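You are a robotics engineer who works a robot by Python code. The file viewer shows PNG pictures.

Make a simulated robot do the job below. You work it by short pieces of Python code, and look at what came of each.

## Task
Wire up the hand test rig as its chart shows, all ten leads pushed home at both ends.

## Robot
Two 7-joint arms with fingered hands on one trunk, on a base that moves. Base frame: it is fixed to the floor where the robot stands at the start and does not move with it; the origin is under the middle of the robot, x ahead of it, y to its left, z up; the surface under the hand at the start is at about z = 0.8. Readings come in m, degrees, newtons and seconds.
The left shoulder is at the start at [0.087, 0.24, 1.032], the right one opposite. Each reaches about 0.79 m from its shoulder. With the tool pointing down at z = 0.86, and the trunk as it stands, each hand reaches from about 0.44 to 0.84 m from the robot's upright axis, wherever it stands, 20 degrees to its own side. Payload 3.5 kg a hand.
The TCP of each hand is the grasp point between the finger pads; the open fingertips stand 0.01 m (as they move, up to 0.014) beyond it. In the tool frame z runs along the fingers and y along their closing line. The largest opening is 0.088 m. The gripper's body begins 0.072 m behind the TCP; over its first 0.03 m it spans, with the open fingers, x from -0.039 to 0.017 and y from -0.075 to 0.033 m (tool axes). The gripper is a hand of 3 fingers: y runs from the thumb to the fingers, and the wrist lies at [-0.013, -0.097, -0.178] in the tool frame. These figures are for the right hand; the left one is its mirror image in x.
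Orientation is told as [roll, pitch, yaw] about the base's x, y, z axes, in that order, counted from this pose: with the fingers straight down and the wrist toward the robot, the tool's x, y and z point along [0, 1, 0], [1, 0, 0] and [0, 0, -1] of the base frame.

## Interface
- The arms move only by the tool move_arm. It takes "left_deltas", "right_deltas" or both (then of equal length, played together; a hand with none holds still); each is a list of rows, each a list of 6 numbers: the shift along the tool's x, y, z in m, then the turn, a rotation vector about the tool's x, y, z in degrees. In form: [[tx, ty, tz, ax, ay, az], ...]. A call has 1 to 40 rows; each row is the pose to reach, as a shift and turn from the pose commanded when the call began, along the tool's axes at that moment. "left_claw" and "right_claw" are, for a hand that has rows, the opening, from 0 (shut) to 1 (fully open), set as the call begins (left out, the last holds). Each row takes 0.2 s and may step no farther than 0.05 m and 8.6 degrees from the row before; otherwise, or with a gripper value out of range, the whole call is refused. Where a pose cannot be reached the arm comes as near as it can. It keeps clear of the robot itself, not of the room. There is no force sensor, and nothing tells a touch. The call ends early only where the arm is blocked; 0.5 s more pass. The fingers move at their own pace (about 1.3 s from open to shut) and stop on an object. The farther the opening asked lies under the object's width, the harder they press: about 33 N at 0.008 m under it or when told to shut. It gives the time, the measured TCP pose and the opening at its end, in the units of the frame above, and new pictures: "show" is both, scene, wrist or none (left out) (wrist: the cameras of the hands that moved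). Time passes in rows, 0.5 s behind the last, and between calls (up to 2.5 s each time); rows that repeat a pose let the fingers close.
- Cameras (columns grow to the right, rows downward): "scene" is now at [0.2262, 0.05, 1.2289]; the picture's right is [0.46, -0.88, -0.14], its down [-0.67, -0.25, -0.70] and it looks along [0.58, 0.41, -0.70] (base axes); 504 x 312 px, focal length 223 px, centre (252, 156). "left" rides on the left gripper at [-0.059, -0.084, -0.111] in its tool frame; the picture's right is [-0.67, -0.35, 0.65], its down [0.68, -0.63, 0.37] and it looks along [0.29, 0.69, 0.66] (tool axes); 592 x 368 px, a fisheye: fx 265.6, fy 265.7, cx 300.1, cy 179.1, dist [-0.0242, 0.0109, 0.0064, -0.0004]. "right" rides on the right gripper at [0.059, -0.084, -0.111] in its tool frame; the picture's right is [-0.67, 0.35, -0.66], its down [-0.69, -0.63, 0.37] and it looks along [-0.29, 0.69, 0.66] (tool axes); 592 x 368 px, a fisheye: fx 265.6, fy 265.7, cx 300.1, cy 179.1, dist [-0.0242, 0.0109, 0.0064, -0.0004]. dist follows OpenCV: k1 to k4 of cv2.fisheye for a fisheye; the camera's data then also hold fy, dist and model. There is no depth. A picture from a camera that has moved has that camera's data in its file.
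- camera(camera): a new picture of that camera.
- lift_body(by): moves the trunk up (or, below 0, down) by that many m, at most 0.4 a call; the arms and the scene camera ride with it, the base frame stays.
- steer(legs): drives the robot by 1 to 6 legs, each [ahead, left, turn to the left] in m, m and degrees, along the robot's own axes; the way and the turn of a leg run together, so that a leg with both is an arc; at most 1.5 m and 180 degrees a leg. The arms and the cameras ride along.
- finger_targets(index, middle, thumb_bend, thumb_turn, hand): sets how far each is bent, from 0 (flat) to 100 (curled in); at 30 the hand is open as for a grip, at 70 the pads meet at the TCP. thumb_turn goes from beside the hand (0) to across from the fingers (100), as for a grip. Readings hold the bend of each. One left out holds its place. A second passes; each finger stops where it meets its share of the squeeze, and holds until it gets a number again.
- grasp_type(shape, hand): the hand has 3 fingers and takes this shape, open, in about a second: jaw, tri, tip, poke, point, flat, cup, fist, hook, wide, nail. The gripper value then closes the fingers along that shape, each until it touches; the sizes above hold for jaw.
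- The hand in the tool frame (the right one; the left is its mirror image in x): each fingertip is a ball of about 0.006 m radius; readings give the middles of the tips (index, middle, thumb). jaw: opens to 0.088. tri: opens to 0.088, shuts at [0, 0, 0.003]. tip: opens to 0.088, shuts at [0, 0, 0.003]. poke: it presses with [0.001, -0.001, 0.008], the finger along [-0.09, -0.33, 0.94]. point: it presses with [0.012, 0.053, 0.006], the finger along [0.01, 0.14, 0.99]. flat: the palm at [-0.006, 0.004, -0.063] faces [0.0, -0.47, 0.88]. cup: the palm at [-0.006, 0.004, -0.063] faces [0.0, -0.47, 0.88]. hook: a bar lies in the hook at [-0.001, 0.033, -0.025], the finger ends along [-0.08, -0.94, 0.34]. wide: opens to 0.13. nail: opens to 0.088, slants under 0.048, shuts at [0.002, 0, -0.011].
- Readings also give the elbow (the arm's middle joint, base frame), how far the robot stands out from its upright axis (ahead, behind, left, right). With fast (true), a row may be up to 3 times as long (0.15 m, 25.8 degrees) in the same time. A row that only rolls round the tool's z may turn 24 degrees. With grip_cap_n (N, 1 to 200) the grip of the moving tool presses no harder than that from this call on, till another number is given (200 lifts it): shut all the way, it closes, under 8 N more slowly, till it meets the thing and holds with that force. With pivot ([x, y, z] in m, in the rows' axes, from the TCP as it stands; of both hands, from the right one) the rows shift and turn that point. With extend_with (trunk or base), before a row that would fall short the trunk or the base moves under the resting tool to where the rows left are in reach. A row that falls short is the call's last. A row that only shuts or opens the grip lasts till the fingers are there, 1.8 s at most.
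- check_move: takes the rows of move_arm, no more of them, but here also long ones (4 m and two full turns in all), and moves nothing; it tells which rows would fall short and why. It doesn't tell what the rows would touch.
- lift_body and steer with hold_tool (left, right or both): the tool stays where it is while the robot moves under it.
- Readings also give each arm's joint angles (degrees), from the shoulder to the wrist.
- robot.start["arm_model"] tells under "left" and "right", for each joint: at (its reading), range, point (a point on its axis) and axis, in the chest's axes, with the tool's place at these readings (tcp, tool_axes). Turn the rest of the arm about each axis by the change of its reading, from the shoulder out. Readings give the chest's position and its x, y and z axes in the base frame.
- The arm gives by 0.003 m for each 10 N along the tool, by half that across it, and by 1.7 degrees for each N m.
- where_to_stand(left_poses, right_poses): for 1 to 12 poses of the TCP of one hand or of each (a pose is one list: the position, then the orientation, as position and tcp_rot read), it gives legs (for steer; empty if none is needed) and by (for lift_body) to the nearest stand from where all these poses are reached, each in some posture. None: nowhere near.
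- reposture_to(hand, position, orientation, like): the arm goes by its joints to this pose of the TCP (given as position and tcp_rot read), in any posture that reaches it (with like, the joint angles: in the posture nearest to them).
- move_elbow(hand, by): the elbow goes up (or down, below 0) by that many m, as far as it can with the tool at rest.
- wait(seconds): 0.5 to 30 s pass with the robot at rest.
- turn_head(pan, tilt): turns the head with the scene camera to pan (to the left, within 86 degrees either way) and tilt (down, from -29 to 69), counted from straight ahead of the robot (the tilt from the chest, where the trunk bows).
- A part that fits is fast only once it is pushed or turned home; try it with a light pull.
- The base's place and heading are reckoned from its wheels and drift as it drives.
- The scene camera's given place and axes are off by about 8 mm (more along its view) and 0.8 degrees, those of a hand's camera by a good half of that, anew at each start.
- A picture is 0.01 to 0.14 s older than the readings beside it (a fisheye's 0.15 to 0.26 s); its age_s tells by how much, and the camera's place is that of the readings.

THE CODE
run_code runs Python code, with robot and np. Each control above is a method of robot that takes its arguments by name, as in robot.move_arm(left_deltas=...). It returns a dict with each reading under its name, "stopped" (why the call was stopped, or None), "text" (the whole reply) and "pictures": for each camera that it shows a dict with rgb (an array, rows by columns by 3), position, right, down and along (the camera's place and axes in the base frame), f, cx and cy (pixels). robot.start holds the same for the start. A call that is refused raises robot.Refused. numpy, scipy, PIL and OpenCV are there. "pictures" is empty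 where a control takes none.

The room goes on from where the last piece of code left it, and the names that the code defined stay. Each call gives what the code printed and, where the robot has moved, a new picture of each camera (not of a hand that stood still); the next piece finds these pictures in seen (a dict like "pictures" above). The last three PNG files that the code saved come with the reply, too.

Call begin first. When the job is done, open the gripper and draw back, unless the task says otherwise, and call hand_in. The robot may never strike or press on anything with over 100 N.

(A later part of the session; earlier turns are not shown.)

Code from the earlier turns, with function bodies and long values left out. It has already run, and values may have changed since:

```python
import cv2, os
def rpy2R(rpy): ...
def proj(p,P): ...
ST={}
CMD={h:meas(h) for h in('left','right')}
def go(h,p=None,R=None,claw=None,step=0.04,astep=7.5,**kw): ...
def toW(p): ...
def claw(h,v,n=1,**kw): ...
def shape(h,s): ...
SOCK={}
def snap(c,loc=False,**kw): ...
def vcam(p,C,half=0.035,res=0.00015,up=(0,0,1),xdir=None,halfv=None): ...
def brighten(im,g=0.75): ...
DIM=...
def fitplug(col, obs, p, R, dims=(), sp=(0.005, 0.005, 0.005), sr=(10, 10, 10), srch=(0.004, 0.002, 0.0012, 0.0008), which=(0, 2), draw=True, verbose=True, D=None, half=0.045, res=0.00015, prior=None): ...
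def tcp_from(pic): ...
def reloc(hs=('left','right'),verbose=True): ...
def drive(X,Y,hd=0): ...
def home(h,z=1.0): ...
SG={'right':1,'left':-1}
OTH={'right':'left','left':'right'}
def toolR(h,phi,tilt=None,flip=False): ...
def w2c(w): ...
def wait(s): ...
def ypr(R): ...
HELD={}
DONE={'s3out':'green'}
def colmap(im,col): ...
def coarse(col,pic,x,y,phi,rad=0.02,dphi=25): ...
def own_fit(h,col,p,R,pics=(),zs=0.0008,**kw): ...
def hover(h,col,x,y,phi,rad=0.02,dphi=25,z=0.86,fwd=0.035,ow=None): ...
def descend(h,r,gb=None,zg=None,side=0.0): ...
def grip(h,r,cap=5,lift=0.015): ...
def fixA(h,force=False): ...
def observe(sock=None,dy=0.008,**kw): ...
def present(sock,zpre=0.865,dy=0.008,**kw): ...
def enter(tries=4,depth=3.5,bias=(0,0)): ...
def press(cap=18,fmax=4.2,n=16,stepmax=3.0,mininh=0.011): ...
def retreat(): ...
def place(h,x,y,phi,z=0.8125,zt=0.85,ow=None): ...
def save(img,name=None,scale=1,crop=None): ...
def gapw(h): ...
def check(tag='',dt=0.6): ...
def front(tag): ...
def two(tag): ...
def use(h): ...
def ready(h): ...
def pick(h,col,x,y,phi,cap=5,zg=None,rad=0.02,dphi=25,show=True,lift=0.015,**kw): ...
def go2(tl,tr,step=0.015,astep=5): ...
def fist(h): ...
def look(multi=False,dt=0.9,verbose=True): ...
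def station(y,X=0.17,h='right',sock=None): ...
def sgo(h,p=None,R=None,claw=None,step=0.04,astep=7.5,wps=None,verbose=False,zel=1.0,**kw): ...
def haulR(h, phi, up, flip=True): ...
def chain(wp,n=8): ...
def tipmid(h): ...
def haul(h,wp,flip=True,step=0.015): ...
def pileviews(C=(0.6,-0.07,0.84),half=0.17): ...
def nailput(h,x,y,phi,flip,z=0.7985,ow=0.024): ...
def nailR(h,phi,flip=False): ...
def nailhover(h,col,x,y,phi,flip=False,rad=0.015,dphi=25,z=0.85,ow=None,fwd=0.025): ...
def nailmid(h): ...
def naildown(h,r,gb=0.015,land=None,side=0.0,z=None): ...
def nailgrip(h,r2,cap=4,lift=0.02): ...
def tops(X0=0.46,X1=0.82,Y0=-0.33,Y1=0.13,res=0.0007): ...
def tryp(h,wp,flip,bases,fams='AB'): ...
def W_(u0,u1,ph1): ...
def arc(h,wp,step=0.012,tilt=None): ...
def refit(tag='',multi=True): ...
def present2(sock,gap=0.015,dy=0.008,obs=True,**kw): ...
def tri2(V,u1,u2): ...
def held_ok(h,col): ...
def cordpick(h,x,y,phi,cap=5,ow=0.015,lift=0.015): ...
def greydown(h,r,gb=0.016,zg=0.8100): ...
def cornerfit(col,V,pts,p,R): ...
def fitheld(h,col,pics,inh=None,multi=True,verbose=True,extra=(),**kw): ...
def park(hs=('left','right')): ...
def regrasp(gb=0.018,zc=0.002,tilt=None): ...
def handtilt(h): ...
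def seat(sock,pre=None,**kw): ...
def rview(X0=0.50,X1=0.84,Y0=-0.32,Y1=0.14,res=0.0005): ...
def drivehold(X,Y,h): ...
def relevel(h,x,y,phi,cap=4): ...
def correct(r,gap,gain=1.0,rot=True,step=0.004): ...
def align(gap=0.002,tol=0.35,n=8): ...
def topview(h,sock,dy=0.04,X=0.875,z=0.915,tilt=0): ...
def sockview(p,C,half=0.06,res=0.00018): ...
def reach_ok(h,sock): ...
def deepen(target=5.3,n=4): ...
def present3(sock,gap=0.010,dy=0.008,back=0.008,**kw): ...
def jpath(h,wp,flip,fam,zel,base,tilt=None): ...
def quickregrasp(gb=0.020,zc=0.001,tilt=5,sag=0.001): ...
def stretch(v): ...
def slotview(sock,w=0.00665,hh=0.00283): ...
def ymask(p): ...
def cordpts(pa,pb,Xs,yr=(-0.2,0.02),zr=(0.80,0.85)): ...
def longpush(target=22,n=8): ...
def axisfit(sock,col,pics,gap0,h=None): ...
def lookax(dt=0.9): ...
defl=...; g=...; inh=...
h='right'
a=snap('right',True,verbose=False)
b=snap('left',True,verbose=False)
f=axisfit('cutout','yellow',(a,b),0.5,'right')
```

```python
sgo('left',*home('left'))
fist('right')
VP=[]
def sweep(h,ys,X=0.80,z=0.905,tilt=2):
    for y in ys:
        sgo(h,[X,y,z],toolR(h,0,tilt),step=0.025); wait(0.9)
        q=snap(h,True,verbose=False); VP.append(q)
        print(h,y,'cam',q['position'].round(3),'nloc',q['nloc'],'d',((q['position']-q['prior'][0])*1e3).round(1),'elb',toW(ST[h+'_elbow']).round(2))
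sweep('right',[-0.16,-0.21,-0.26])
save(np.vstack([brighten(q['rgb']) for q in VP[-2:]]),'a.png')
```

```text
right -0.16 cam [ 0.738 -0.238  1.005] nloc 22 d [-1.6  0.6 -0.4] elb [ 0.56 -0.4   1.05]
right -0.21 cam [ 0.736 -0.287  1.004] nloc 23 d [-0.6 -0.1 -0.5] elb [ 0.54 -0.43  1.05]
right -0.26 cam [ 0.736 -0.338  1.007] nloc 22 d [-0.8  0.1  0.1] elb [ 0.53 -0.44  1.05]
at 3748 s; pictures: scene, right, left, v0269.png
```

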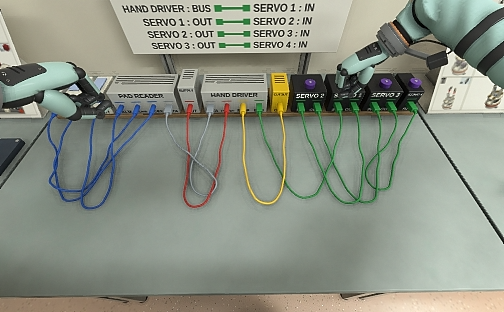

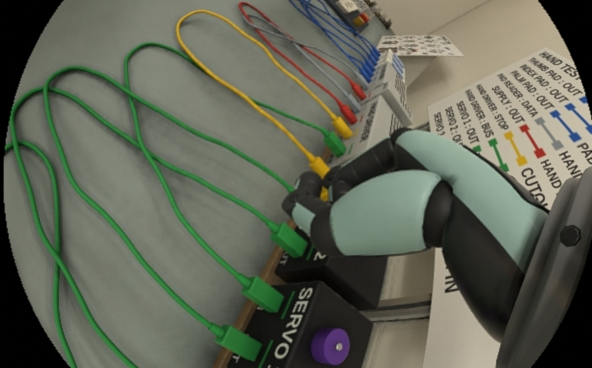

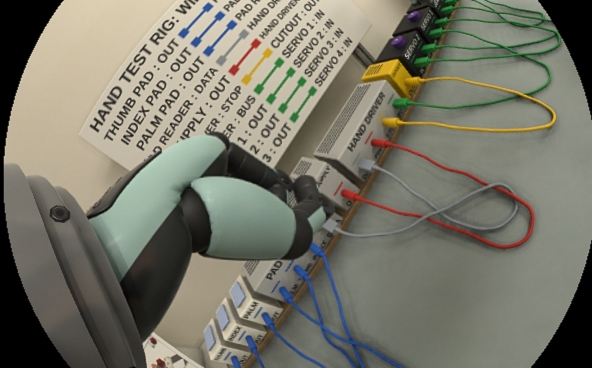

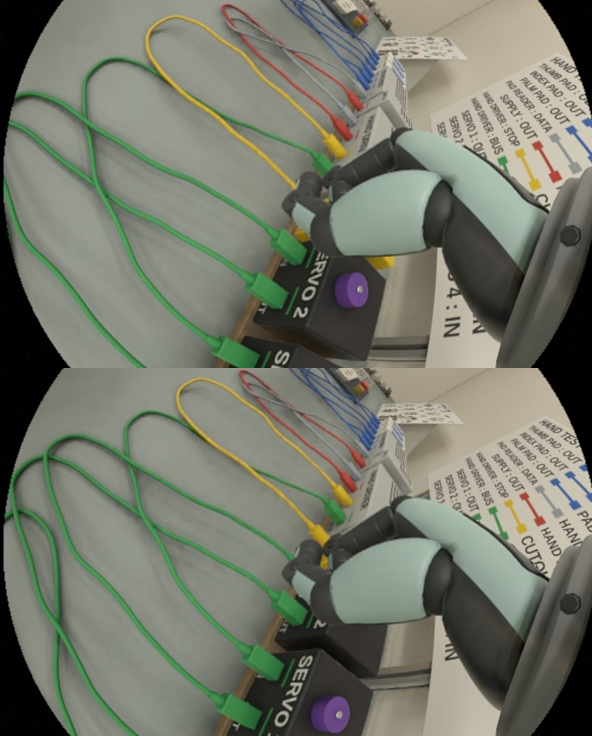

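```python
sweep('right',[-0.31,-0.36,-0.41],X=0.795)
sweep('right',[-0.11,-0.06,-0.01,0.04])
sgo('right',[0.72,-0.1,0.98],toolR('right',0,4)); sgo('right',*home('right'))
sgo('left',[0.74,0.15,0.97],toolR('left',0,4))
sweep('left',[0.2,0.15,0.10,0.05,0.0,-0.05,-0.10])
sgo('left',[0.72,0.05,0.98],toolR('left',0,4)); sgo('left',*home('left'))
```

```text
right -0.31 cam [ 0.731 -0.389  1.007] nloc 20 d [-1.4  0.6 -0.3] elb [ 0.52 -0.47  1.06]
right -0.36 cam [ 0.73  -0.44   1.005] nloc 23 d [-1.8  0.1 -0.6] elb [ 0.51 -0.47  1.05]
right -0.41 cam [ 0.73  -0.491  1.004] nloc 24 d [-1.1 -0.9  0. ] elb [ 0.51 -0.47  1.04]
right -0.11 cam [ 0.736 -0.19   1.006] nloc 17 d [-0.5 -0.2 -0.4] elb [ 0.56 -0.36  1.02]
right -0.06 cam [ 0.737 -0.141  1.007] nloc 14 d [-0.4  0.5 -0.2] elb [ 0.57 -0.33  1.02]
right -0.01 cam [ 0.738 -0.089  1.008] nloc 14 d [-0.4  0.6 -0.4] elb [ 0.58 -0.28  1.03]
right 0.04 cam [ 0.737 -0.039  1.008] nloc 12 d [-0.5  0.6  0.3] elb [ 0.58 -0.23  1.04]
left 0.2 cam [0.74  0.277 1.014] nloc 25 d [1.7 2.  0.1] elb [0.52 0.37 1.07]
left 0.15 cam [0.741 0.228 1.014] nloc 16 d [0.1 2.4 0.8] elb [0.53 0.35 1.06]
left 0.1 cam [0.74  0.176 1.016] nloc 18 d [0.  2.1 0.3] elb [0.55 0.33 1.06]
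left 0.05 cam [0.74  0.125 1.014] nloc 7 d [0.  1.1 0.3] elb [0.56 0.3  1.06]
left 0.0 cam [0.74  0.076 1.014] nloc 10 d [-0.2  1.1  0.1] elb [0.57 0.27 1.06]
left -0.05 cam [0.741 0.024 1.016] nloc 9 d [ 0.7  0.9 -0.1] elb [0.58 0.22 1.06]
left -0.1 cam [ 0.741 -0.025  1.016] nloc 5 d [0.1 0.8 0.4] elb [0.58 0.18 1.07]
at 3788 s; pictures: scene, right, left
```

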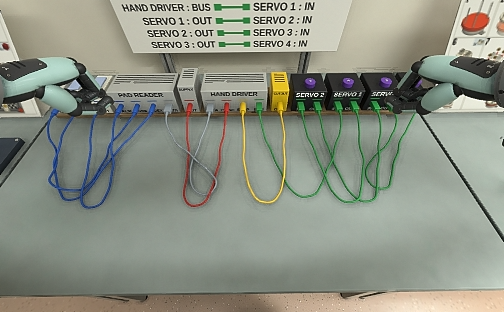

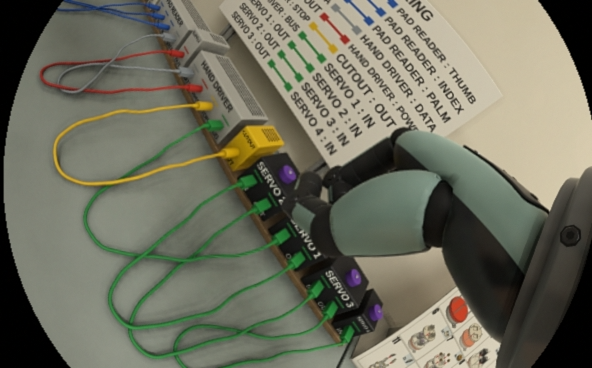

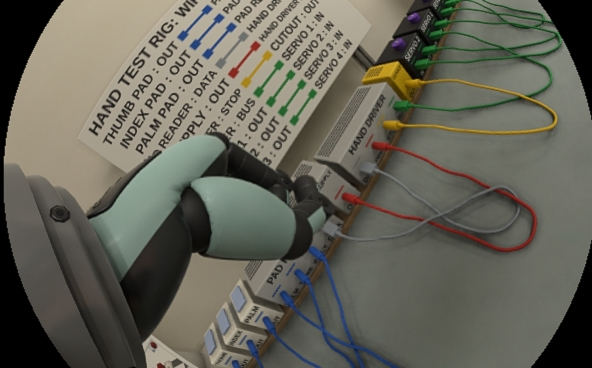

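```python
def visible(q,sock):
    P=np.array([SOCK[sock]+[-x,y,z] for x in (0,0.03) for y in (-0.009,0.009) for z in (-0.005,0.007)])
    uv=proj(q,P).round().astype(int)
    if uv[:,0].min()<8 or uv[:,0].max()>583 or uv[:,1].min()<4 or uv[:,1].max()>363: return False
    return (q['mask'][uv[:,1],uv[:,0]]>0).all()
def verify(socks,dmax=0.26):
    ims=[]
    for s in socks:
        col=DONE[s]; qs=[q for q in VP if q['nloc']>=7 and visible(q,s) and np.linalg.norm(q['position']-SOCK[s])<dmax]
        if not qs: print(s,'no view'); continue
        qs.sort(key=lambda q:np.linalg.norm(q['position']-SOCK[s])); qs=qs[:5]
        each=[]
        for q in qs:
            try: f=axisfit(s,col,[q],0.5); each.append('%s%.1f(%d/%d)'%(q['name'][0],(0.85-f['p'][0])*1e3,f['ninl'][0],f['n'][0]))
            except Exception as e: each.append('x')
        f=fitplug(col,[(q,None,None) for q in qs],SOCK[s].copy(),np.eye(3),srch=(0.002,0.0012,0.0008),sp=(0.003,0.0006,0.0006),sr=(2,2,2),verbose=False,res=0.00011,half=0.04)
        print('%-7s %-6s'%(s,col),((f['p']-SOCK[s])*1e3).round(2),ypr(f['R']).round(1),each)
        v=vcam(qs[0],SOCK[s]-[0.012,0,0],0.03,0.0002,up=(0,0,1)); im=brighten(v['rgb']).copy(); cv2.putText(im,s,(4,16),0,0.6,(255,255,255),2); ims.append(im)
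    while len(ims)%4: ims.append(np.zeros_like(ims[0]))
    save(np.vstack([np.hstack(ims[i:i+4]) for i in range(0,len(ims),4)]),'a.png')
verify(['s4in','s3out','s3in','s1out','s1in','s2out','s2in','cutout','dBUS','dSTOP','dPOWER','dDATA'])
```

```text
s4in no view
s3out   green  [-0.3  -0.11 -0.09] [-0.1 -0.2  1.1] ['r0.3(87/94)', 'r0.3(81/86)']
s3in    green  [-0.17 -0.02 -0.19] [-0.4 -0.9  0.8] ['r0.3(91/95)']
s1out   green  [-0.25 -0.04  0.04] [-0.6 -0.7 -0.4] ['r0.3(87/90)']
s1in    green  [-0.28 -0.21 -0.11] [-0.3 -0.5 -0.6] ['r0.3(96/104)']
s2out   green  [-0.36 -0.31  0.09] [ 0.7 -2.2  0.4] ['r0.3(105/111)']
s2in    green  [-0.41 -0.02  0.14] [-0.1 -0.4  0.7] ['r0.3(102/108)', 'r0.3(109/110)']
cutout  yellow [-0.15 -0.15  0.1 ] [-0.  -0.4  0. ] ['r0.2(39/39)', 'r0.1(38/38)']
dBUS    green  [-0.13 -0.14 -0.13] [-0.3 -0.8  0.8] ['r0.2(116/118)']
dSTOP   yellow [-0.03 -0.11  0.03] [0.  0.2 0. ] ['r-0.0(92/92)', 'l-0.1(90/93)', 'r0.1(89/92)']
dPOWER  red    [-0.01 -0.17  0.17] [-0.6  0.1 -0. ] ['r-0.1(97/99)', 'l-0.2(100/100)', 'r-0.0(99/100)']
dDATA   grey   [-1.24  0.06 -0.31] [-0.5 -0.1  0.9] ['l1.4(96/122)', 'l1.0(79/111)', 'r1.6(106/120)']
at 3788 s; pictures: v0270.png
```

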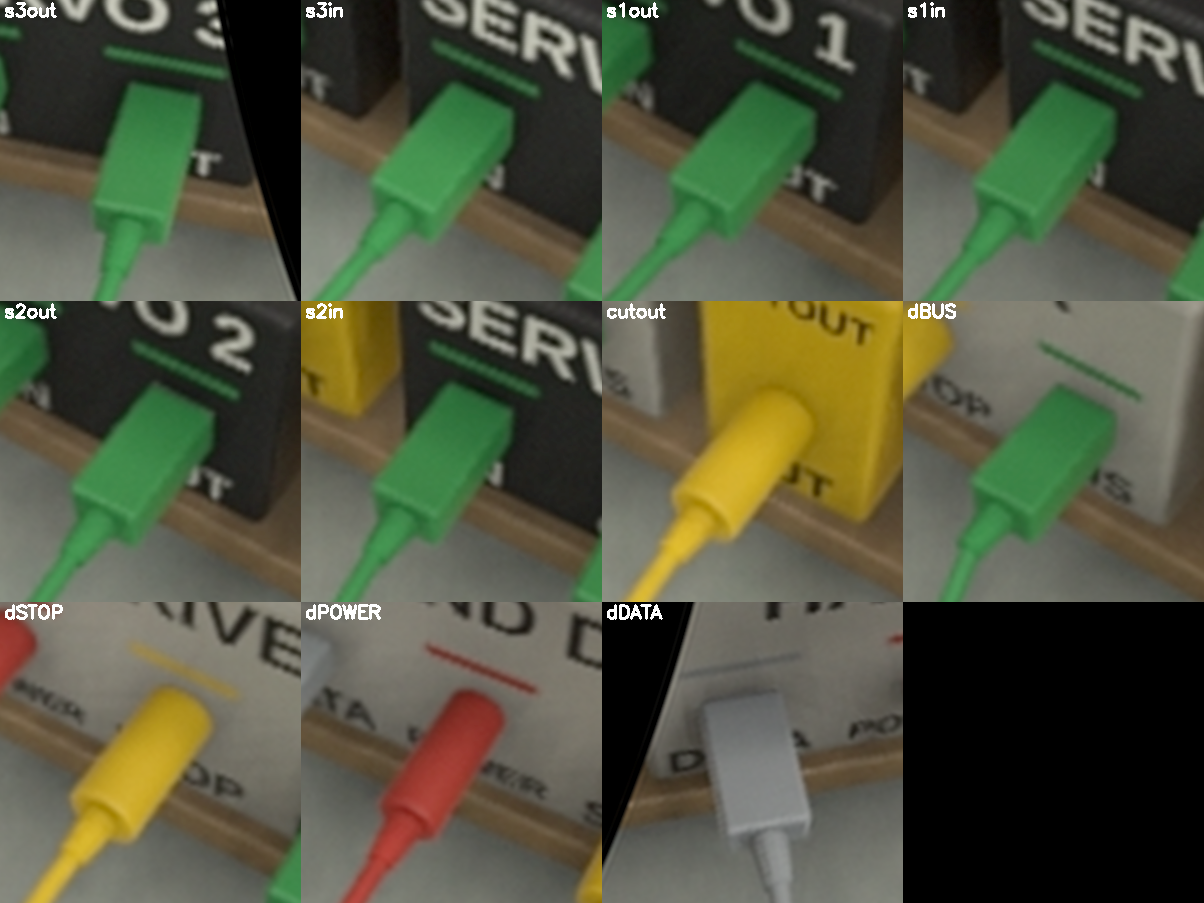

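```python
sgo('right',[0.74,-0.40,0.96],toolR('right',0,4))
sweep('right',[-0.455],X=0.785,z=0.9,tilt=4)
sgo('right',[0.74,-0.40,0.96],toolR('right',0,4)); sgo('right',*home('right'))
verify(['s4in','s3out'])
print(DIM['grey'],DIM['green'],DIM['blue'])
```

```text
right -0.455 cam [ 0.718 -0.535  0.999] nloc 20 d [-1.7 -0.9 -0.4] elb [ 0.51 -0.48  1.04]
s4in    green  [-0.28  0.03  0.02] [-0.8 -0.7  0.4] ['r0.4(81/87)']
s3out   green  [-0.3  -0.11 -0.09] [-0.1 -0.2  1.1] ['r0.3(87/94)', 'r0.3(81/86)']
{'box': True, 'L': 0.0291, 'W': 0.0162, 'H': 0.0095, 'Lt': 0.0095, 'Wt': 0.012, 'Ht': 0.0045, 'Lr': 0.01, 'r0': 0.0033, 'r1': 0.0024} {'box': True, 'L': 0.0291, 'W': 0.01495, 'H': 0.0116, 'Lt': 0.012, 'Wt': 0.0117, 'Ht': 0.008, 'Lr': 0.01, 'r0': 0.00395, 'r1': 0.0027} {'box': False, 'L': 0.0298, 'W': 0.0116, 'H': 0.0116, 'Lt': 0.013, 'Wt': 0.0035, 'Ht': 0.0035, 'Lr': 0.01, 'r0': 0.004, 'r1': 0.0026}
at 3797 s; pictures: scene, v0271.png
```

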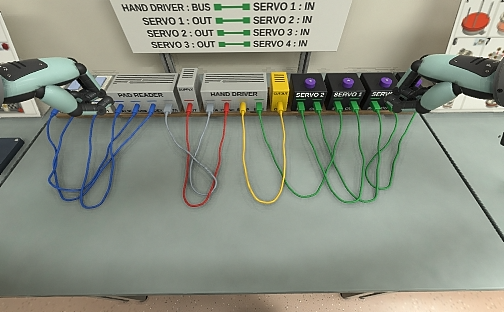

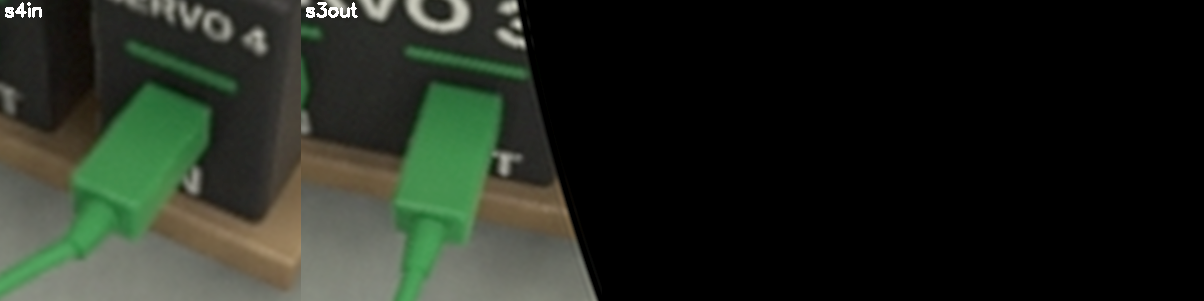

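```python
drive(0.16,0.24,0)
sgo('right',[0.74,0.12,0.93],rpy2R([0,-22,12])); reloc(('right',))
sgo('right',[0.76,0.08,0.94],toolR('right',0,4))
sweep('right',[0.065,0.12,0.175,0.22,0.26,0.30,0.355,0.41],z=0.895)
sgo('right',[0.72,0.2,0.98],toolR('right',0,4)); sgo('right',*home('right'))
verify(['dDATA','supply','rDATA','rINDEX','rTHUMB','rPALM','palm','index','thumb'])
```

```text
loc right 1648 n 47 / 47 face 16 med 0.08 d mm [1.4 2.9 1. ] deg [-0.04  0.14 -0.03] sd [0.06 0.14 0.13]
reloc: base [ 0.16    0.2337 -0.5   ] -> [ 0.1614  0.2368 -0.5289]
right 0.065 cam [ 0.737 -0.015  0.997] nloc 7 d [-1.  -1.  -0.8] elb [ 0.54 -0.14  1.02]
right 0.12 cam [0.738 0.041 0.997] nloc 7 d [-1.1 -0.4 -1.1] elb [ 0.55 -0.11  1.02]
right 0.175 cam [0.739 0.097 0.996] nloc 0 d [0. 0. 0.] elb [ 0.57 -0.08  1.03]
right 0.22 cam [0.739 0.142 0.996] nloc 13 d [-0.9  0.2  0.5] elb [ 0.58 -0.05  1.03]
right 0.26 cam [0.738 0.181 0.997] nloc 12 d [-1.1  0.6  0.1] elb [ 0.58 -0.01  1.03]
right 0.3 cam [0.738 0.219 0.998] nloc 10 d [-0.5  0.1 -0.7] elb [0.58 0.02 1.04]
right 0.355 cam [0.738 0.274 0.998] nloc 8 d [-0.5  0.7 -0.1] elb [0.57 0.09 1.05]
NOT REACHABLE right right hand would fall short: row 2, 3 (row 2: the arm is stretched; short by 0.02 m and 0.0 degrees; the last pose is in reach with the trunk moved by -0.1 m; with extend_with the robot looks for a place from which the rows are in reach)
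Traceback (most recent call last):
  File "code374", line 4, in <module>
    sweep('right',[0.065,0.12,0.175,0.22,0.26,0.30,0.355,0.41],z=0.895)
    ~~~~~^^^^^^^^^^^^^^^^^^^^^^^^^^^^^^^^^^^^^^^^^^^^^^^^^^^^^^^^^^^^^^
  File "code370", line 6, in sweep
    sgo(h,[X,y,z],toolR(h,0,tilt),step=0.025); wait(0.9)
    ~~~^^^^^^^^^^^^^^^^^^^^^^^^^^^^^^^^^^^^^^
  File "code117", line 12, in sgo
    print('NOT REACHABLE',h,t.split('\n')[0]); raise RuntimeError('unreachable')
                                               ^^^^^^^^^^^^^^^^^^^^^^^^^^^^^^^^^
RuntimeError: unreachable
at 3821 s; pictures: scene, right, left
```

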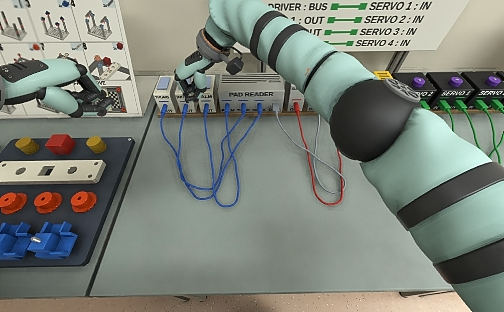

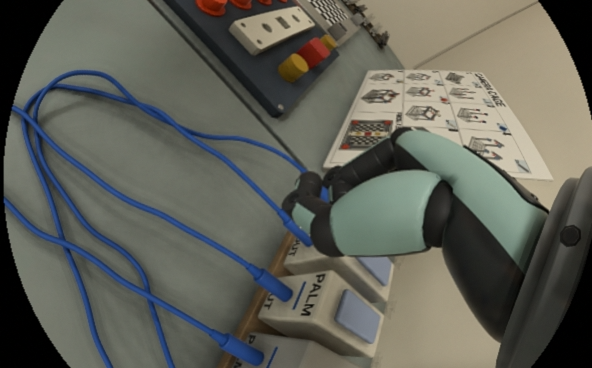

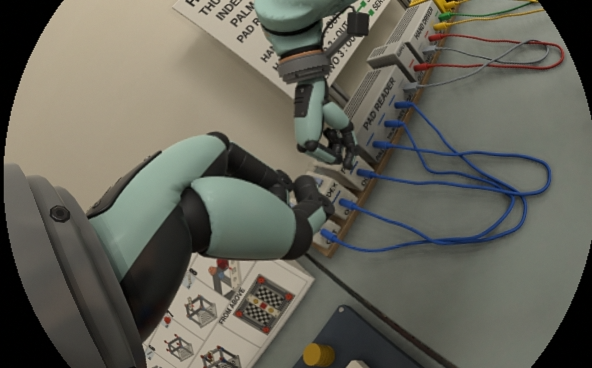

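```python
sgo('right',[0.72,0.2,0.98],toolR('right',0,4)); sgo('right',*home('right'))
sgo('left',[0.73,0.42,0.96],toolR('left',0,4))
sweep('left',[0.44,0.39],X=0.785,z=0.895,tilt=4)
sweep('left',[0.335,0.28,0.24,0.195,0.155,0.10,0.045],z=0.895)
sgo('left',[0.72,0.25,0.98],toolR('left',0,4)); sgo('left',*home('left'))
verify(['dDATA','supply','rDATA','rINDEX','rTHUMB','rPALM','palm','index','thumb'])
```

```text
left 0.44 cam [0.72  0.516 1.004] nloc 20 d [0.4 1.5 0.6] elb [0.52 0.66 1.07]
left 0.39 cam [0.72  0.467 1.002] nloc 20 d [-0.6  1.4  0.7] elb [0.53 0.64 1.06]
left 0.335 cam [0.739 0.411 1.003] nloc 23 d [-0.2  1.   0.4] elb [0.56 0.59 1.06]
left 0.28 cam [0.739 0.354 1.004] nloc 19 d [ 0.5  0.6 -0.2] elb [0.57 0.55 1.06]
left 0.24 cam [0.74  0.315 1.004] nloc 26 d [0.  0.1 0.5] elb [0.58 0.52 1.07]
left 0.195 cam [0.741 0.27  1.005] nloc 24 d [ 0.   0.2 -0.6] elb [0.58 0.48 1.06]
left 0.155 cam [0.739 0.23  1.006] nloc 16 d [ 0.1 -0.1  0.6] elb [0.58 0.44 1.06]
left 0.1 cam [0.741 0.172 1.007] nloc 17 d [-0.4 -0.5  0.4] elb [0.54 0.32 1.07]
NOT REACHABLE left left hand would fall short: row 1, 2, 3 (row 1: the arm is stretched; short by 0.018 m and 0.0 degrees; no clear posture reaches the last pose from here; it does with the base 0.1 m ahead and 0.0 to the left; it does with the tool turned by [9.0, -29.0, 0.0] degrees about the base axes; with extend_with the robot looks for a place from which the rows are in reach)
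Traceback (most recent call last):
  File "code375", line 4, in <module>
    sweep('left',[0.335,0.28,0.24,0.195,0.155,0.10,0.045],z=0.895)
    ~~~~~^^^^^^^^^^^^^^^^^^^^^^^^^^^^^^^^^^^^^^^^^^^^^^^^^^^^^^^^^
  File "code370", line 6, in sweep
    sgo(h,[X,y,z],toolR(h,0,tilt),step=0.025); wait(0.9)
    ~~~^^^^^^^^^^^^^^^^^^^^^^^^^^^^^^^^^^^^^^
  File "code117", line 12, in sgo
    print('NOT REACHABLE',h,t.split('\n')[0]); raise RuntimeError('unreachable')
                                               ^^^^^^^^^^^^^^^^^^^^^^^^^^^^^^^^^
RuntimeError: unreachable
at 3845 s; pictures: scene, right, left
```

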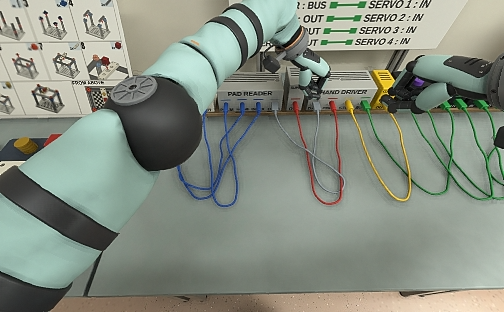

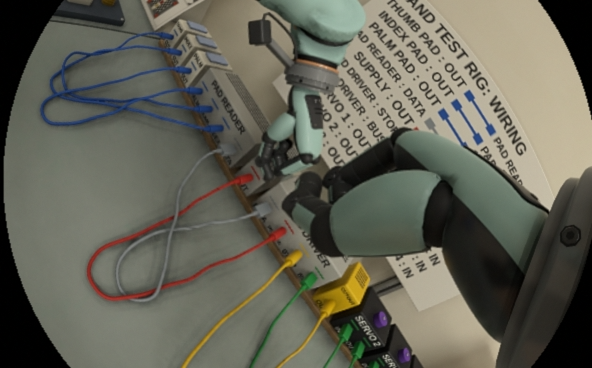

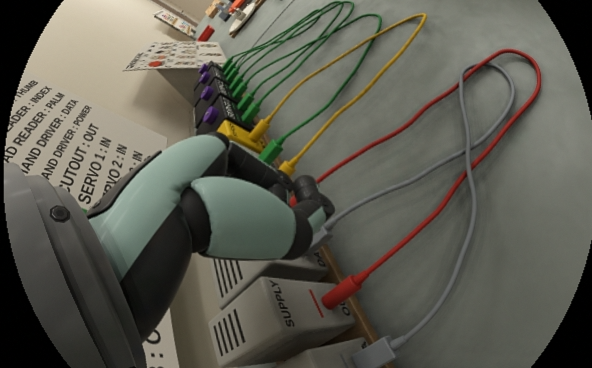

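```python
sgo('left',[0.72,0.25,0.98],toolR('left',0,4)); sgo('left',*home('left'))
verify(['dDATA','supply','rDATA','rINDEX','rTHUMB','rPALM','palm','index','thumb'])
```

```text
dDATA   grey   [-1.15 -0.   -0.35] [-0.6 -0.2  0.2] ['r1.3(108/120)', 'l1.4(96/122)', 'l1.0(79/111)', 'r1.6(106/120)']
supply  red    [ 0.19 -0.03  0.09] [0.2 0.1 0. ] ['r-0.3(107/108)', 'l-0.2(100/102)', 'l-0.2(101/103)']
rDATA   grey   [-1.09  0.45  0.5 ] [1.1 2.1 0.9] ['l0.2(86/112)', 'l0.8(84/111)']
rINDEX  blue   [-0.05  0.07  0.27] [ 0.3 -0.4 -0. ] ['r-0.2(101/104)', 'l-0.0(100/104)', 'r-0.0(101/104)', 'l-0.0(98/107)', 'l-0.1(100/106)']
rTHUMB  blue   [ 0.04 -0.09  0.1 ] [ 1.4 -0.4 -0. ] ['r-0.2(99/103)', 'l-0.0(99/105)', 'r-0.1(103/105)', 'l-0.0(98/105)', 'l-0.1(94/103)']
rPALM   blue   [ 0.28 -0.03  0.18] [0.2 0.2 0. ] ['l-0.4(96/105)', 'r-0.4(104/106)', 'l-0.5(94/104)']
palm    blue   [ 0.15 -0.15  0.16] [ 0.6 -0.1 -0. ] ['r-0.3(104/104)', 'l-0.3(100/105)']
index   blue   [ 0.21 -0.08  0.26] [ 0.6 -1.  -0. ] ['l-0.3(97/100)']
thumb   blue   [ 0.14 -0.09  0.44] [ 0.8 -1.1 -0. ] ['l-0.4(93/102)']
at 3849 s; pictures: scene, left, v0272.png
```

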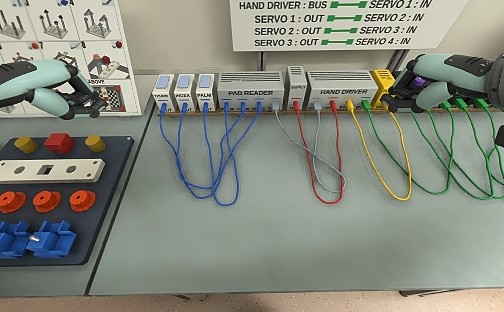

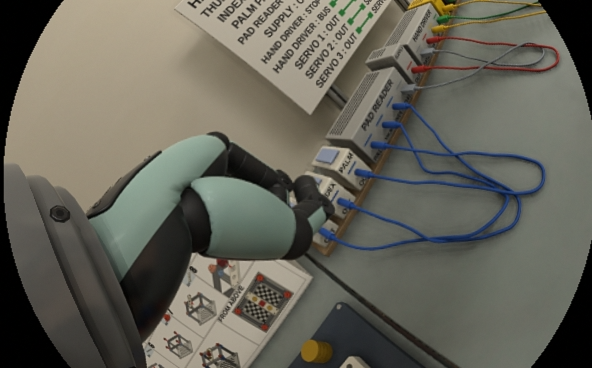

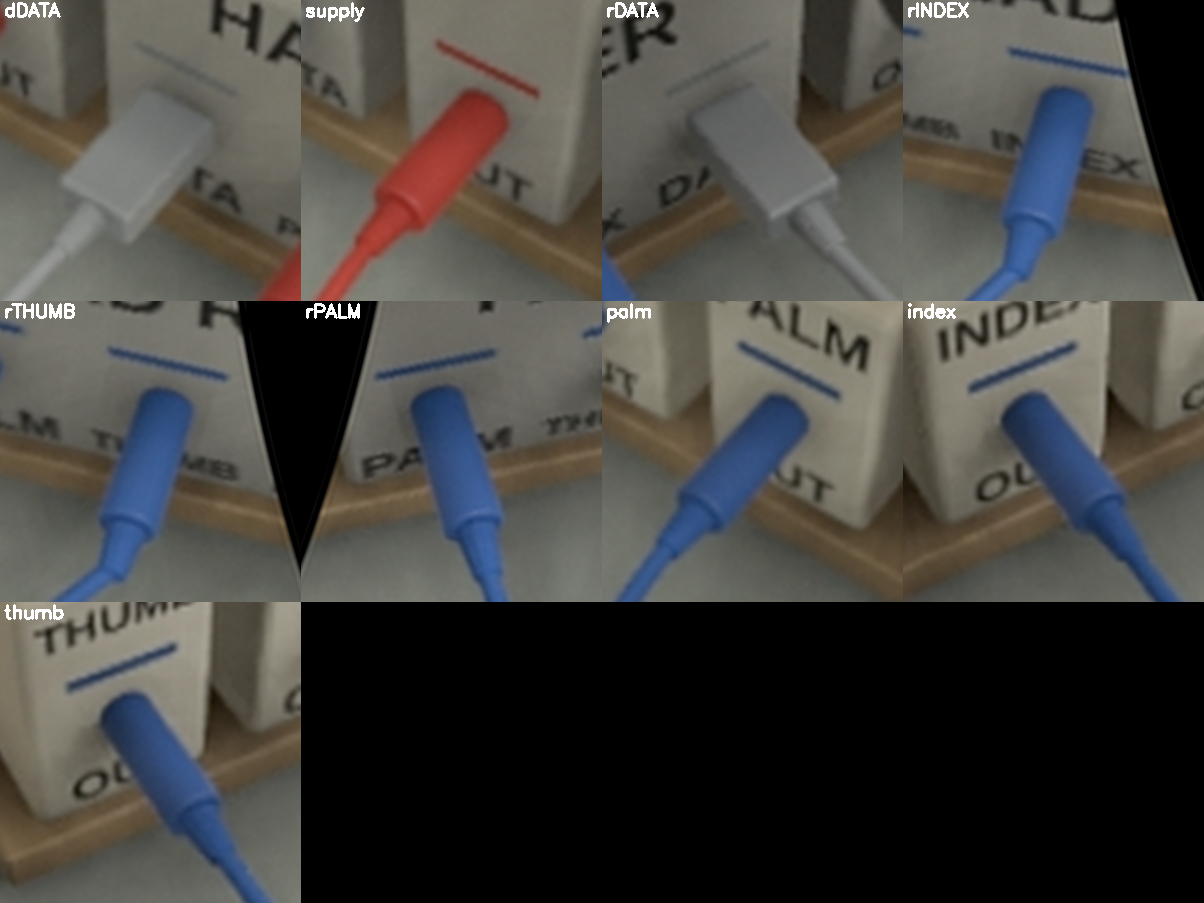

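```python
ims=[]
for s in ['dDATA','rDATA','dBUS']:
    col=DONE[s]; qs=[q for q in VP if q['nloc']>=7 and visible(q,s) and np.linalg.norm(q['position']-SOCK[s])<0.33]
    qs.sort(key=lambda q:np.linalg.norm(q['position']-SOCK[s])); qs=qs[:6]
    f=fitplug(col,[(q,None,None) for q in qs],SOCK[s]-[0.0005,0,0],np.eye(3),dims=('L','W','H'),srch=(0.0015,0.0012,0.001,0.0008),sp=(0.003,0.0004,0.0004),sr=(2,2,2),res=0.00011,half=0.03)
    print(s,((f['p']-SOCK[s])*1e3).round(2),'rear',((f['p'][0]-f['D']['L']-0.85)*1e3).round(2))
    ims+=f['ims'][:2]
save(np.vstack([np.hstack(ims[i:i+2]) for i in range(0,len(ims),2)]),'a.png')
```

```text
fit grey p [0.8486 0.0563 0.8404] ypr [-0.3 -0.3  0.5] sd mm [0.11 0.06 0.15] deg [0.78 0.39 0.16] inl [115, 93, 87, 116] of [119, 118, 111, 121] {'L': np.float64(28.55), 'W': np.float64(16.55), 'H': np.float64(10.42)}
dDATA [-1.41  0.26 -0.49] rear -29.96
fit grey p [0.8491 0.1645 0.8407] ypr [ 1.1  1.2 -0.4] sd mm [0.3  0.16 0.37] deg [1.31 1.42 0.58] inl [93, 103] of [115, 114] {'L': np.float64(28.75), 'W': np.float64(16.84), 'H': np.float64(10.14)}
rDATA [-0.9   0.17 -0.07] rear -29.65
fit green p [ 0.8497 -0.0703  0.8408] ypr [ 0.   0.2 -0.7] sd mm [0.29 0.17 0.37] deg [1.15 1.32 0.6 ] inl [115] of [118] {'L': np.float64(29.35), 'W': np.float64(14.55), 'H': np.float64(11.96)}
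dBUS [-0.27 -0.2  -0.06] rear -29.62
Traceback (most recent call last):
  File "code378", line 8, in <module>
    save(np.vstack([np.hstack(ims[i:i+2]) for i in range(0,len(ims),2)]),'a.png')
         ~~~~~~~~~^^^^^^^^^^^^^^^^^^^^^^^^^^^^^^^^^^^^^^^^^^^^^^^^^^^^^^
ValueError: all the input array dimensions except for the concatenation axis must match exactly, but along dimension 1, the array at index 0 has size 1090 and the array at index 2 has size 545
at 3849 s; pictures: none, as the robot has not moved
```

```python
drive(0.16,0.14,0)
sgo('left',[0.72,0.22,0.93],rpy2R([0,-22,-12])); reloc(('left',))
ready('right')
def approach(sock,tilt=7,gb=0.019):
    h='right'; col=DONE[sock]; D=DIM[col]; R=toolR(h,0,tilt); g=SOCK[sock]-[gb+0.0005,0,0]-R[:,2]*0.0015
    sgo(h,g+[-0.04,0,0.07],R,claw=w2c(D['W']+0.009)); sgo(h,g+[-0.004,0,0.028],R,step=0.015)
    HELD.clear(); HELD.update(h=h,col=col,sock=sock,g=1.0,b0=0.0,gp=g)
    observe(sock,dy=0.012); wait(0.8)
    a=snap(h,True); b=snap('left',True); T=tcp_from(a); HELD['pics']=(a,b); HELD['off']=T[0]-CMD[h][0]; print('hand-cmd',(HELD['off']*1e3).round(1),ST['right_gripper_width'])
approach('dDATA')
```

```text
loc left 1664 n 44 / 44 face 12 med 0.04 d mm [-0.1 -2.8 -0.4] deg [-0.01  0.06 -0.04] sd [0.07 0.19 0.16]
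reloc: base [ 0.1605  0.1394 -0.6289] -> [ 0.1604  0.137  -0.6724]
loc right 1665 n 10 / 11 face 9 med 0.08 d mm [-1.6  0.8 -0.6] deg [-0.01  0.02 -0.03] sd [0.13 0.11 0.14]
loc left 1666 n 28 / 28 face 14 med 0.05 d mm [ 0.2  0.3 -0.4] deg [-0.02 -0.02  0.01] sd [0.07 0.14 0.1 ]
hand-cmd [-1.7  0.9  0.5] 0.028
at 3862 s; pictures: scene, right, left
```

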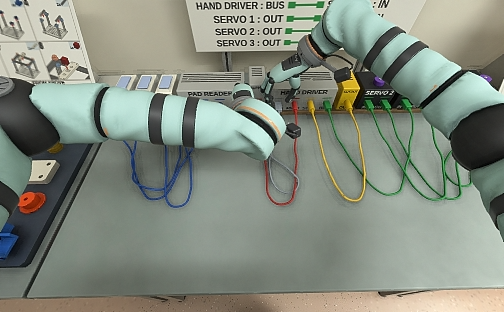

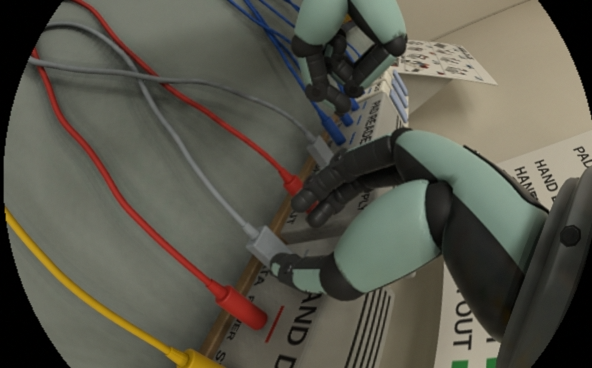

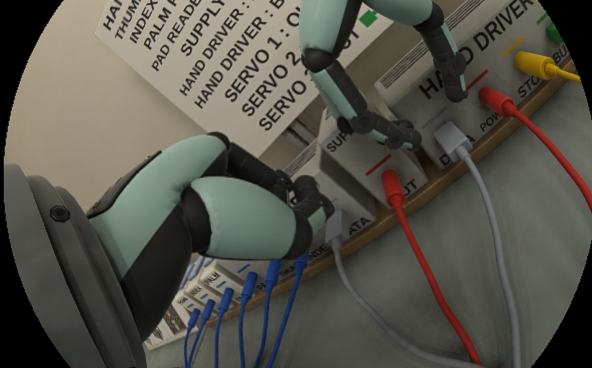

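```python
def rearshift(b0,b1,sock):
    # shift of the plug's rear end and boot between two pictures of the resting observer, in mm along X
    C=SOCK[sock]-[0.032,0,0]; v0=vcam(b0,C,0.008,0.0001,xdir=np.array([1.,0,0]),halfv=0.007)
    q=dict(b0); q['rgb']=b1['rgb']; v1=vcam(q,C,0.012,0.0001,xdir=np.array([1.,0,0]),halfv=0.011)
    def m(v0,v1):
        R_=cv2.matchTemplate(v1['f32'],v0['f32'],cv2.TM_CCOEFF_NORMED); v,u=np.unravel_index(np.argmax(R_),R_.shape); return np.array([u-(R_.shape[1]-1)/2,v-(R_.shape[0]-1)/2])*0.1,R_.max()
    d,sc=m(v0,v1); C2=SOCK[sock]+[0,0.03,-0.02]
    w0=vcam(b0,C2,0.008,0.0001,xdir=np.array([1.,0,0]),halfv=0.007); w1=vcam(q,C2,0.012,0.0001,xdir=np.array([1.,0,0]),halfv=0.011); d2,sc2=m(w0,w1)
    k=v0['right'][0]
    print('plug moved mm',((d-d2)/[k,1]).round(2),'raw',d,d2,'scores',round(float(sc),2),round(float(sc2),2))
def seat():
    h='right'; sock=HELD['sock']
    go(h,HELD['gp']-HELD['off']*0.8,None,step=0.006,verbose=False); wait(0.8)
    a=snap(h,True,verbose=False); b=snap('left',True,verbose=False); T=tcp_from(a); e=HELD['gp']-T[0]; print('err',(e*1e3).round(1))
    if np.abs(e).max()>0.001: go(h,CMD[h][0]+0.8*e,None,step=0.003,verbose=False); wait(0.6)
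    HELD['ref']=snap('left',True,verbose=False)
    claw(h,0,n=4,grip_cap_n=5,verbose=False); claw(h,0,n=3,grip_cap_n=20,verbose=False); wait(0.5)
    HELD['b0']=0; g,defl,inh=lookax(); HELD['b0']=-defl; rearshift(HELD['ref'],HELD['pics'][1],sock); print(ST['right_fingertips'])
seat()
```

```text
err [-0.2  0.8  0.4]
gap 1.48 defl 1.6 inh [-18.1   0.    3.4] ypr [ 0.4 -0.4  0.1] [67, 62] [67, 76] hand-cmd [-1.6  0.6  0.1] w 0.0131
plug moved mm [-3.47 -2.9 ] raw [0.1 1. ] [2.1 3.9] scores 0.98 0.29
[[0.0069, 0.0118, 0.0033], [-0.0085, 0.012, 0.0036], [0.0001, -0.0121, 0.0026]]
at 3868 s; pictures: scene, right
```

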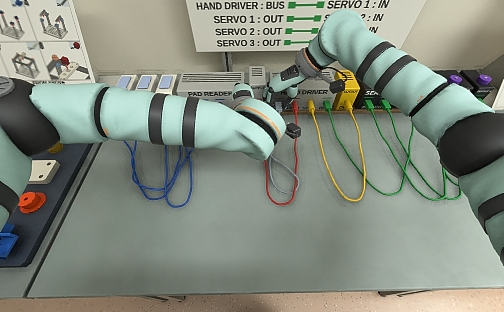

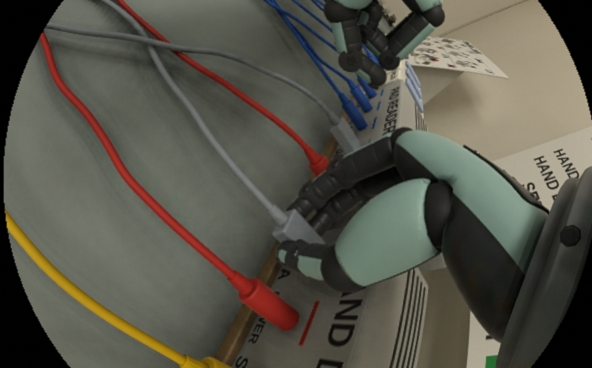

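```python
def firm(dmax=5.3,n=6):
    for i in range(n):
        go('right',CMD['right'][0]+[0.0016,0,0],None,step=0.002,verbose=False); g,defl,inh=lookax(); rearshift(HELD['ref'],HELD['pics'][1],HELD['sock'])
        if defl>dmax or abs(inh[0])<14: break
    return defl
defl=firm()
```

```text
gap 1.31 defl 0.7 inh [-17.3   0.3   3.5] ypr [ 1.5 -0.2  0.2] [61, 54] [66, 76] hand-cmd [-2.2  0.3  0.3] w 0.0128
plug moved mm [-4.51 -2.3 ] raw [0.3 1.6] [2.9 3.9] scores 0.98 0.3
gap 1.14 defl 0.7 inh [-15.9  -0.4   3.6] ypr [-0.7  0.7  0.6] [68, 60] [69, 77] hand-cmd [-2.3  1.1  0.7] w 0.0122
plug moved mm [-5.55 -3.7 ] raw [0.8 0.2] [4.  3.9] scores 0.98 0.42
gap 1.10 defl 1.7 inh [-15.3  -0.4   3.5] ypr [-0.3  0.6  0.4] [65, 60] [70, 76] hand-cmd [-3.2  1.   0.7] w 0.0122
plug moved mm [-5.55 -3.8 ] raw [0.8 0.1] [4.  3.9] scores 0.98 0.47
gap 1.06 defl 2.4 inh [-14.4  -0.2   3.6] ypr [0.2 0.4 0.3] [67, 50] [72, 83] hand-cmd [-3.9  0.8  0.8] w 0.0118
plug moved mm [-5.03 -3.4 ] raw [0.8 0.5] [3.7 3.9] scores 0.98 0.41
gap 0.96 defl 3.2 inh [-13.7  -0.1   3.6] ypr [0.2 0.3 0.5] [68, 55] [73, 80] hand-cmd [-4.7  0.7  0.9] w 0.0111
plug moved mm [-5.72 -3.3 ] raw [0.7 0.6] [4.  3.9] scores 0.98 0.41
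at 3875 s; pictures: scene, right
```

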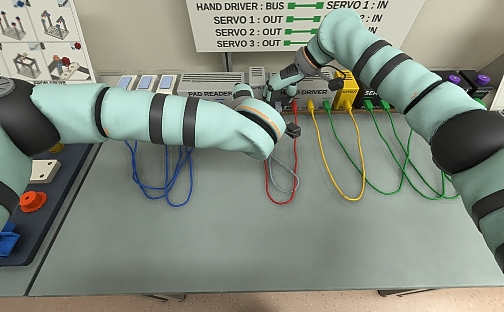

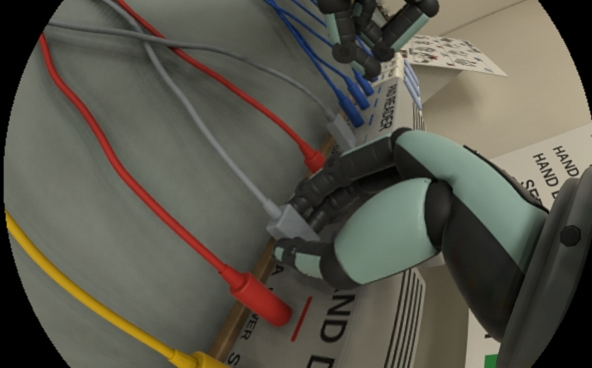

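```python
print(ST['right_fingertips'])
h='right'
go(h,CMD[h][0]-[0.004,0,0],None,step=0.002,verbose=False); lookax(); print(ST['right_fingertips'])
claw(h,w2c(0.025),n=3,verbose=False); lookax(); rearshift(HELD['ref'],HELD['pics'][1],'dDATA')
go(h,CMD[h][0]+[-0.006,0,0.0],None,step=0.004,verbose=False)
go(h,CMD[h][0]+[-0.02,0,0.05],None,step=0.01,verbose=False); wait(0.8)
a=snap('right',True,verbose=False); b=snap('left',True,verbose=False); rearshift(HELD['ref'],b,'dDATA')
f=axisfit('dDATA','grey',(a,b),1.0,'right'); print((f['p']-SOCK['dDATA'])*1e3,ypr(f['R']),f['ninl'],f['n'])
V=[brighten(vcam(q,SOCK['dDATA']-[0.012,0,0],0.025,0.0001,up=(0,0,1))['rgb']) for q in (HELD['ref'],b)]
save(np.hstack(V),'a.png')
```

```text
[[0.009, 0.0124, 0.0028], [-0.0061, 0.0117, 0.0031], [0.0032, -0.0124, 0.0022]]
gap 0.94 defl 0.7 inh [-15.3   0.1   3.6] ypr [0.7 0.2 0.4] [68, 64] [74, 80] hand-cmd [-2.3  0.6  0.8] w 0.0111
[[0.009, 0.0124, 0.0028], [-0.0066, 0.0115, 0.0028], [0.0006, -0.0122, 0.002]]
gap 0.87 defl -1.0 inh [-13.8   0.6   2.8] ypr [0.3 0.4 1.3] [88, 63] [98, 93] hand-cmd [-0.6  0.1  0.1] w 0.0263
plug moved mm [-2.25  0.4 ] raw [0.9 0.9] [2.2 0.5] scores 0.98 0.95
plug moved mm [-5.2 -3.1] raw [1.  0.8] [4.  3.9] scores 0.98 0.19
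[ 0.5143 -0.008  -0.0267] [0.1183 1.8725 0.7537] [60, 55] [79, 78]
at 3882 s; pictures: scene, right, v0273.png
```

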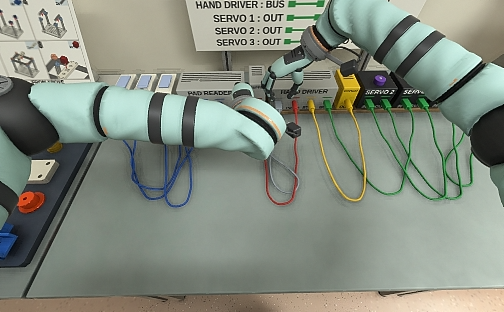

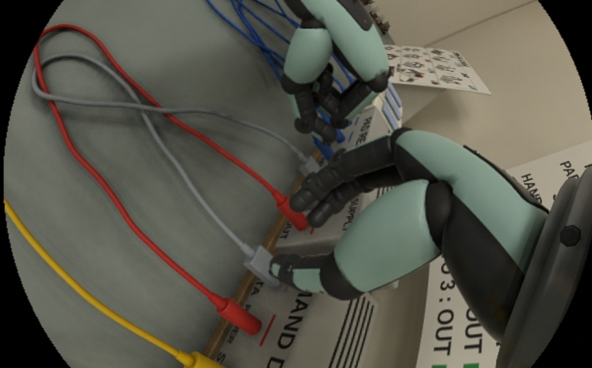

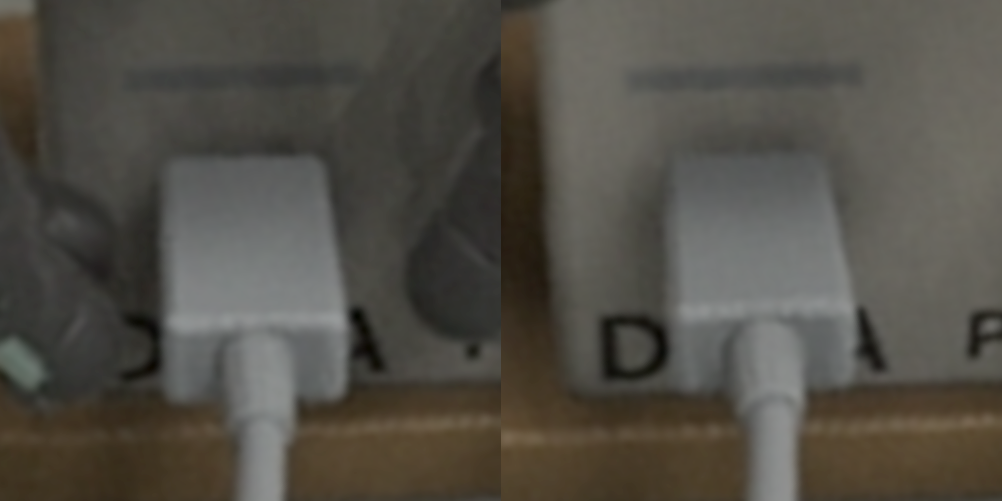

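```python
h='right'
sgo(h,[0.76,0.02,0.935],toolR(h,0,7))
shape(h,'tip'); claw(h,0.2,n=7,grip_cap_n=8,verbose=False); wait(0.5); print(ST['right_gripper_width'],ST['right_fingertips'])
claw(h,0.14,n=4,verbose=False); wait(0.5); print(ST['right_gripper_width'],ST['right_fingertips'])
```

```text
0.0181 [[0.0004, 0.0137, 0.003], [-0.0071, -0.0031, -0.039], [-0.0005, -0.0151, 0.0023]]
0.0105 [[0.0014, 0.0106, 0.0041], [-0.0071, -0.0031, -0.039], [0.0004, -0.0136, 0.0016]]
at 3889 s; pictures: scene, right
```

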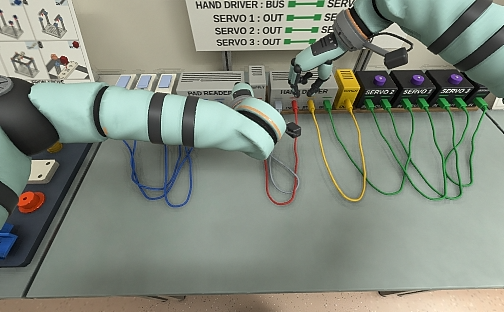

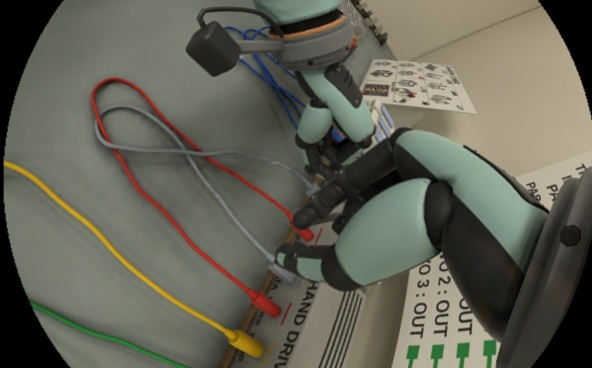

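```python
def behind(sock):
    h='right'; R=toolR(h,0,4); c=np.array([0.0005,-0.001,0.003])
    g=SOCK[sock]-[0.0405,0,0]-R@c
    sgo(h,g+[-0.004,0,0.05],R); sgo(h,g+[0,0,0.02],R,step=0.01); wait(0.8)
    a=snap(h,True,verbose=False); T=tcp_from(a); off=T[0]-CMD[h][0]; print('off',(off*1e3).round(1),a['nloc'])
    go(h,g-off*0.8,None,step=0.005,verbose=False); wait(0.8)
    a=snap(h,True,verbose=False); T=tcp_from(a); e=g-T[0]; print('err',(e*1e3).round(1))
    if np.abs(e).max()>0.0008: go(h,CMD[h][0]+0.8*e,None,step=0.003,verbose=False); wait(0.6)
    HELD['ref']=snap('left',True,verbose=False)
    claw(h,0,n=4,grip_cap_n=6,verbose=False); wait(0.6)
    HELD['b0']=0; HELD['g']=1.0; g_,defl,inh=lookax(); HELD['b0']=-defl; print(ST['right_fingertips'])
behind('dDATA')
```

```text
off [-0.5  0.6  1.2] 8
err [ 0.7 -0.7 -0.4]
gap 0.09 defl 1.1 inh [-40.4  -1.9   6.4] ypr [0.8 0.2 0.3] [0, 34] [0, 39] hand-cmd [-1.1  1.2  1.5] w 0.0
[[0.0014, 0.0049, 0.0041], [-0.0067, -0.0016, -0.0488], [0.0005, -0.0087, 0.0025]]
at 3897 s; pictures: scene, right
```

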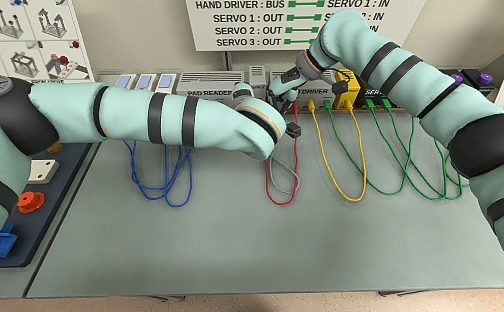

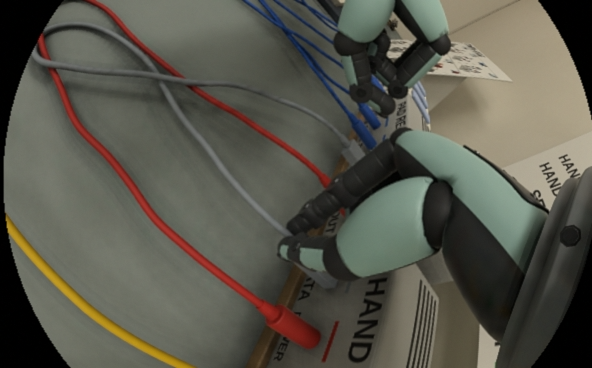

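```python
def obsview(q,sock): return brighten(vcam(q,SOCK[sock]-[0.022,0,0],0.028,0.0001,up=(0,0,1))['rgb'])
save(np.hstack([obsview(HELD['ref'],'dDATA'),obsview(HELD['pics'][1],'dDATA')]),'a.png')
```

```text
at 3897 s; pictures: v0274.png
```

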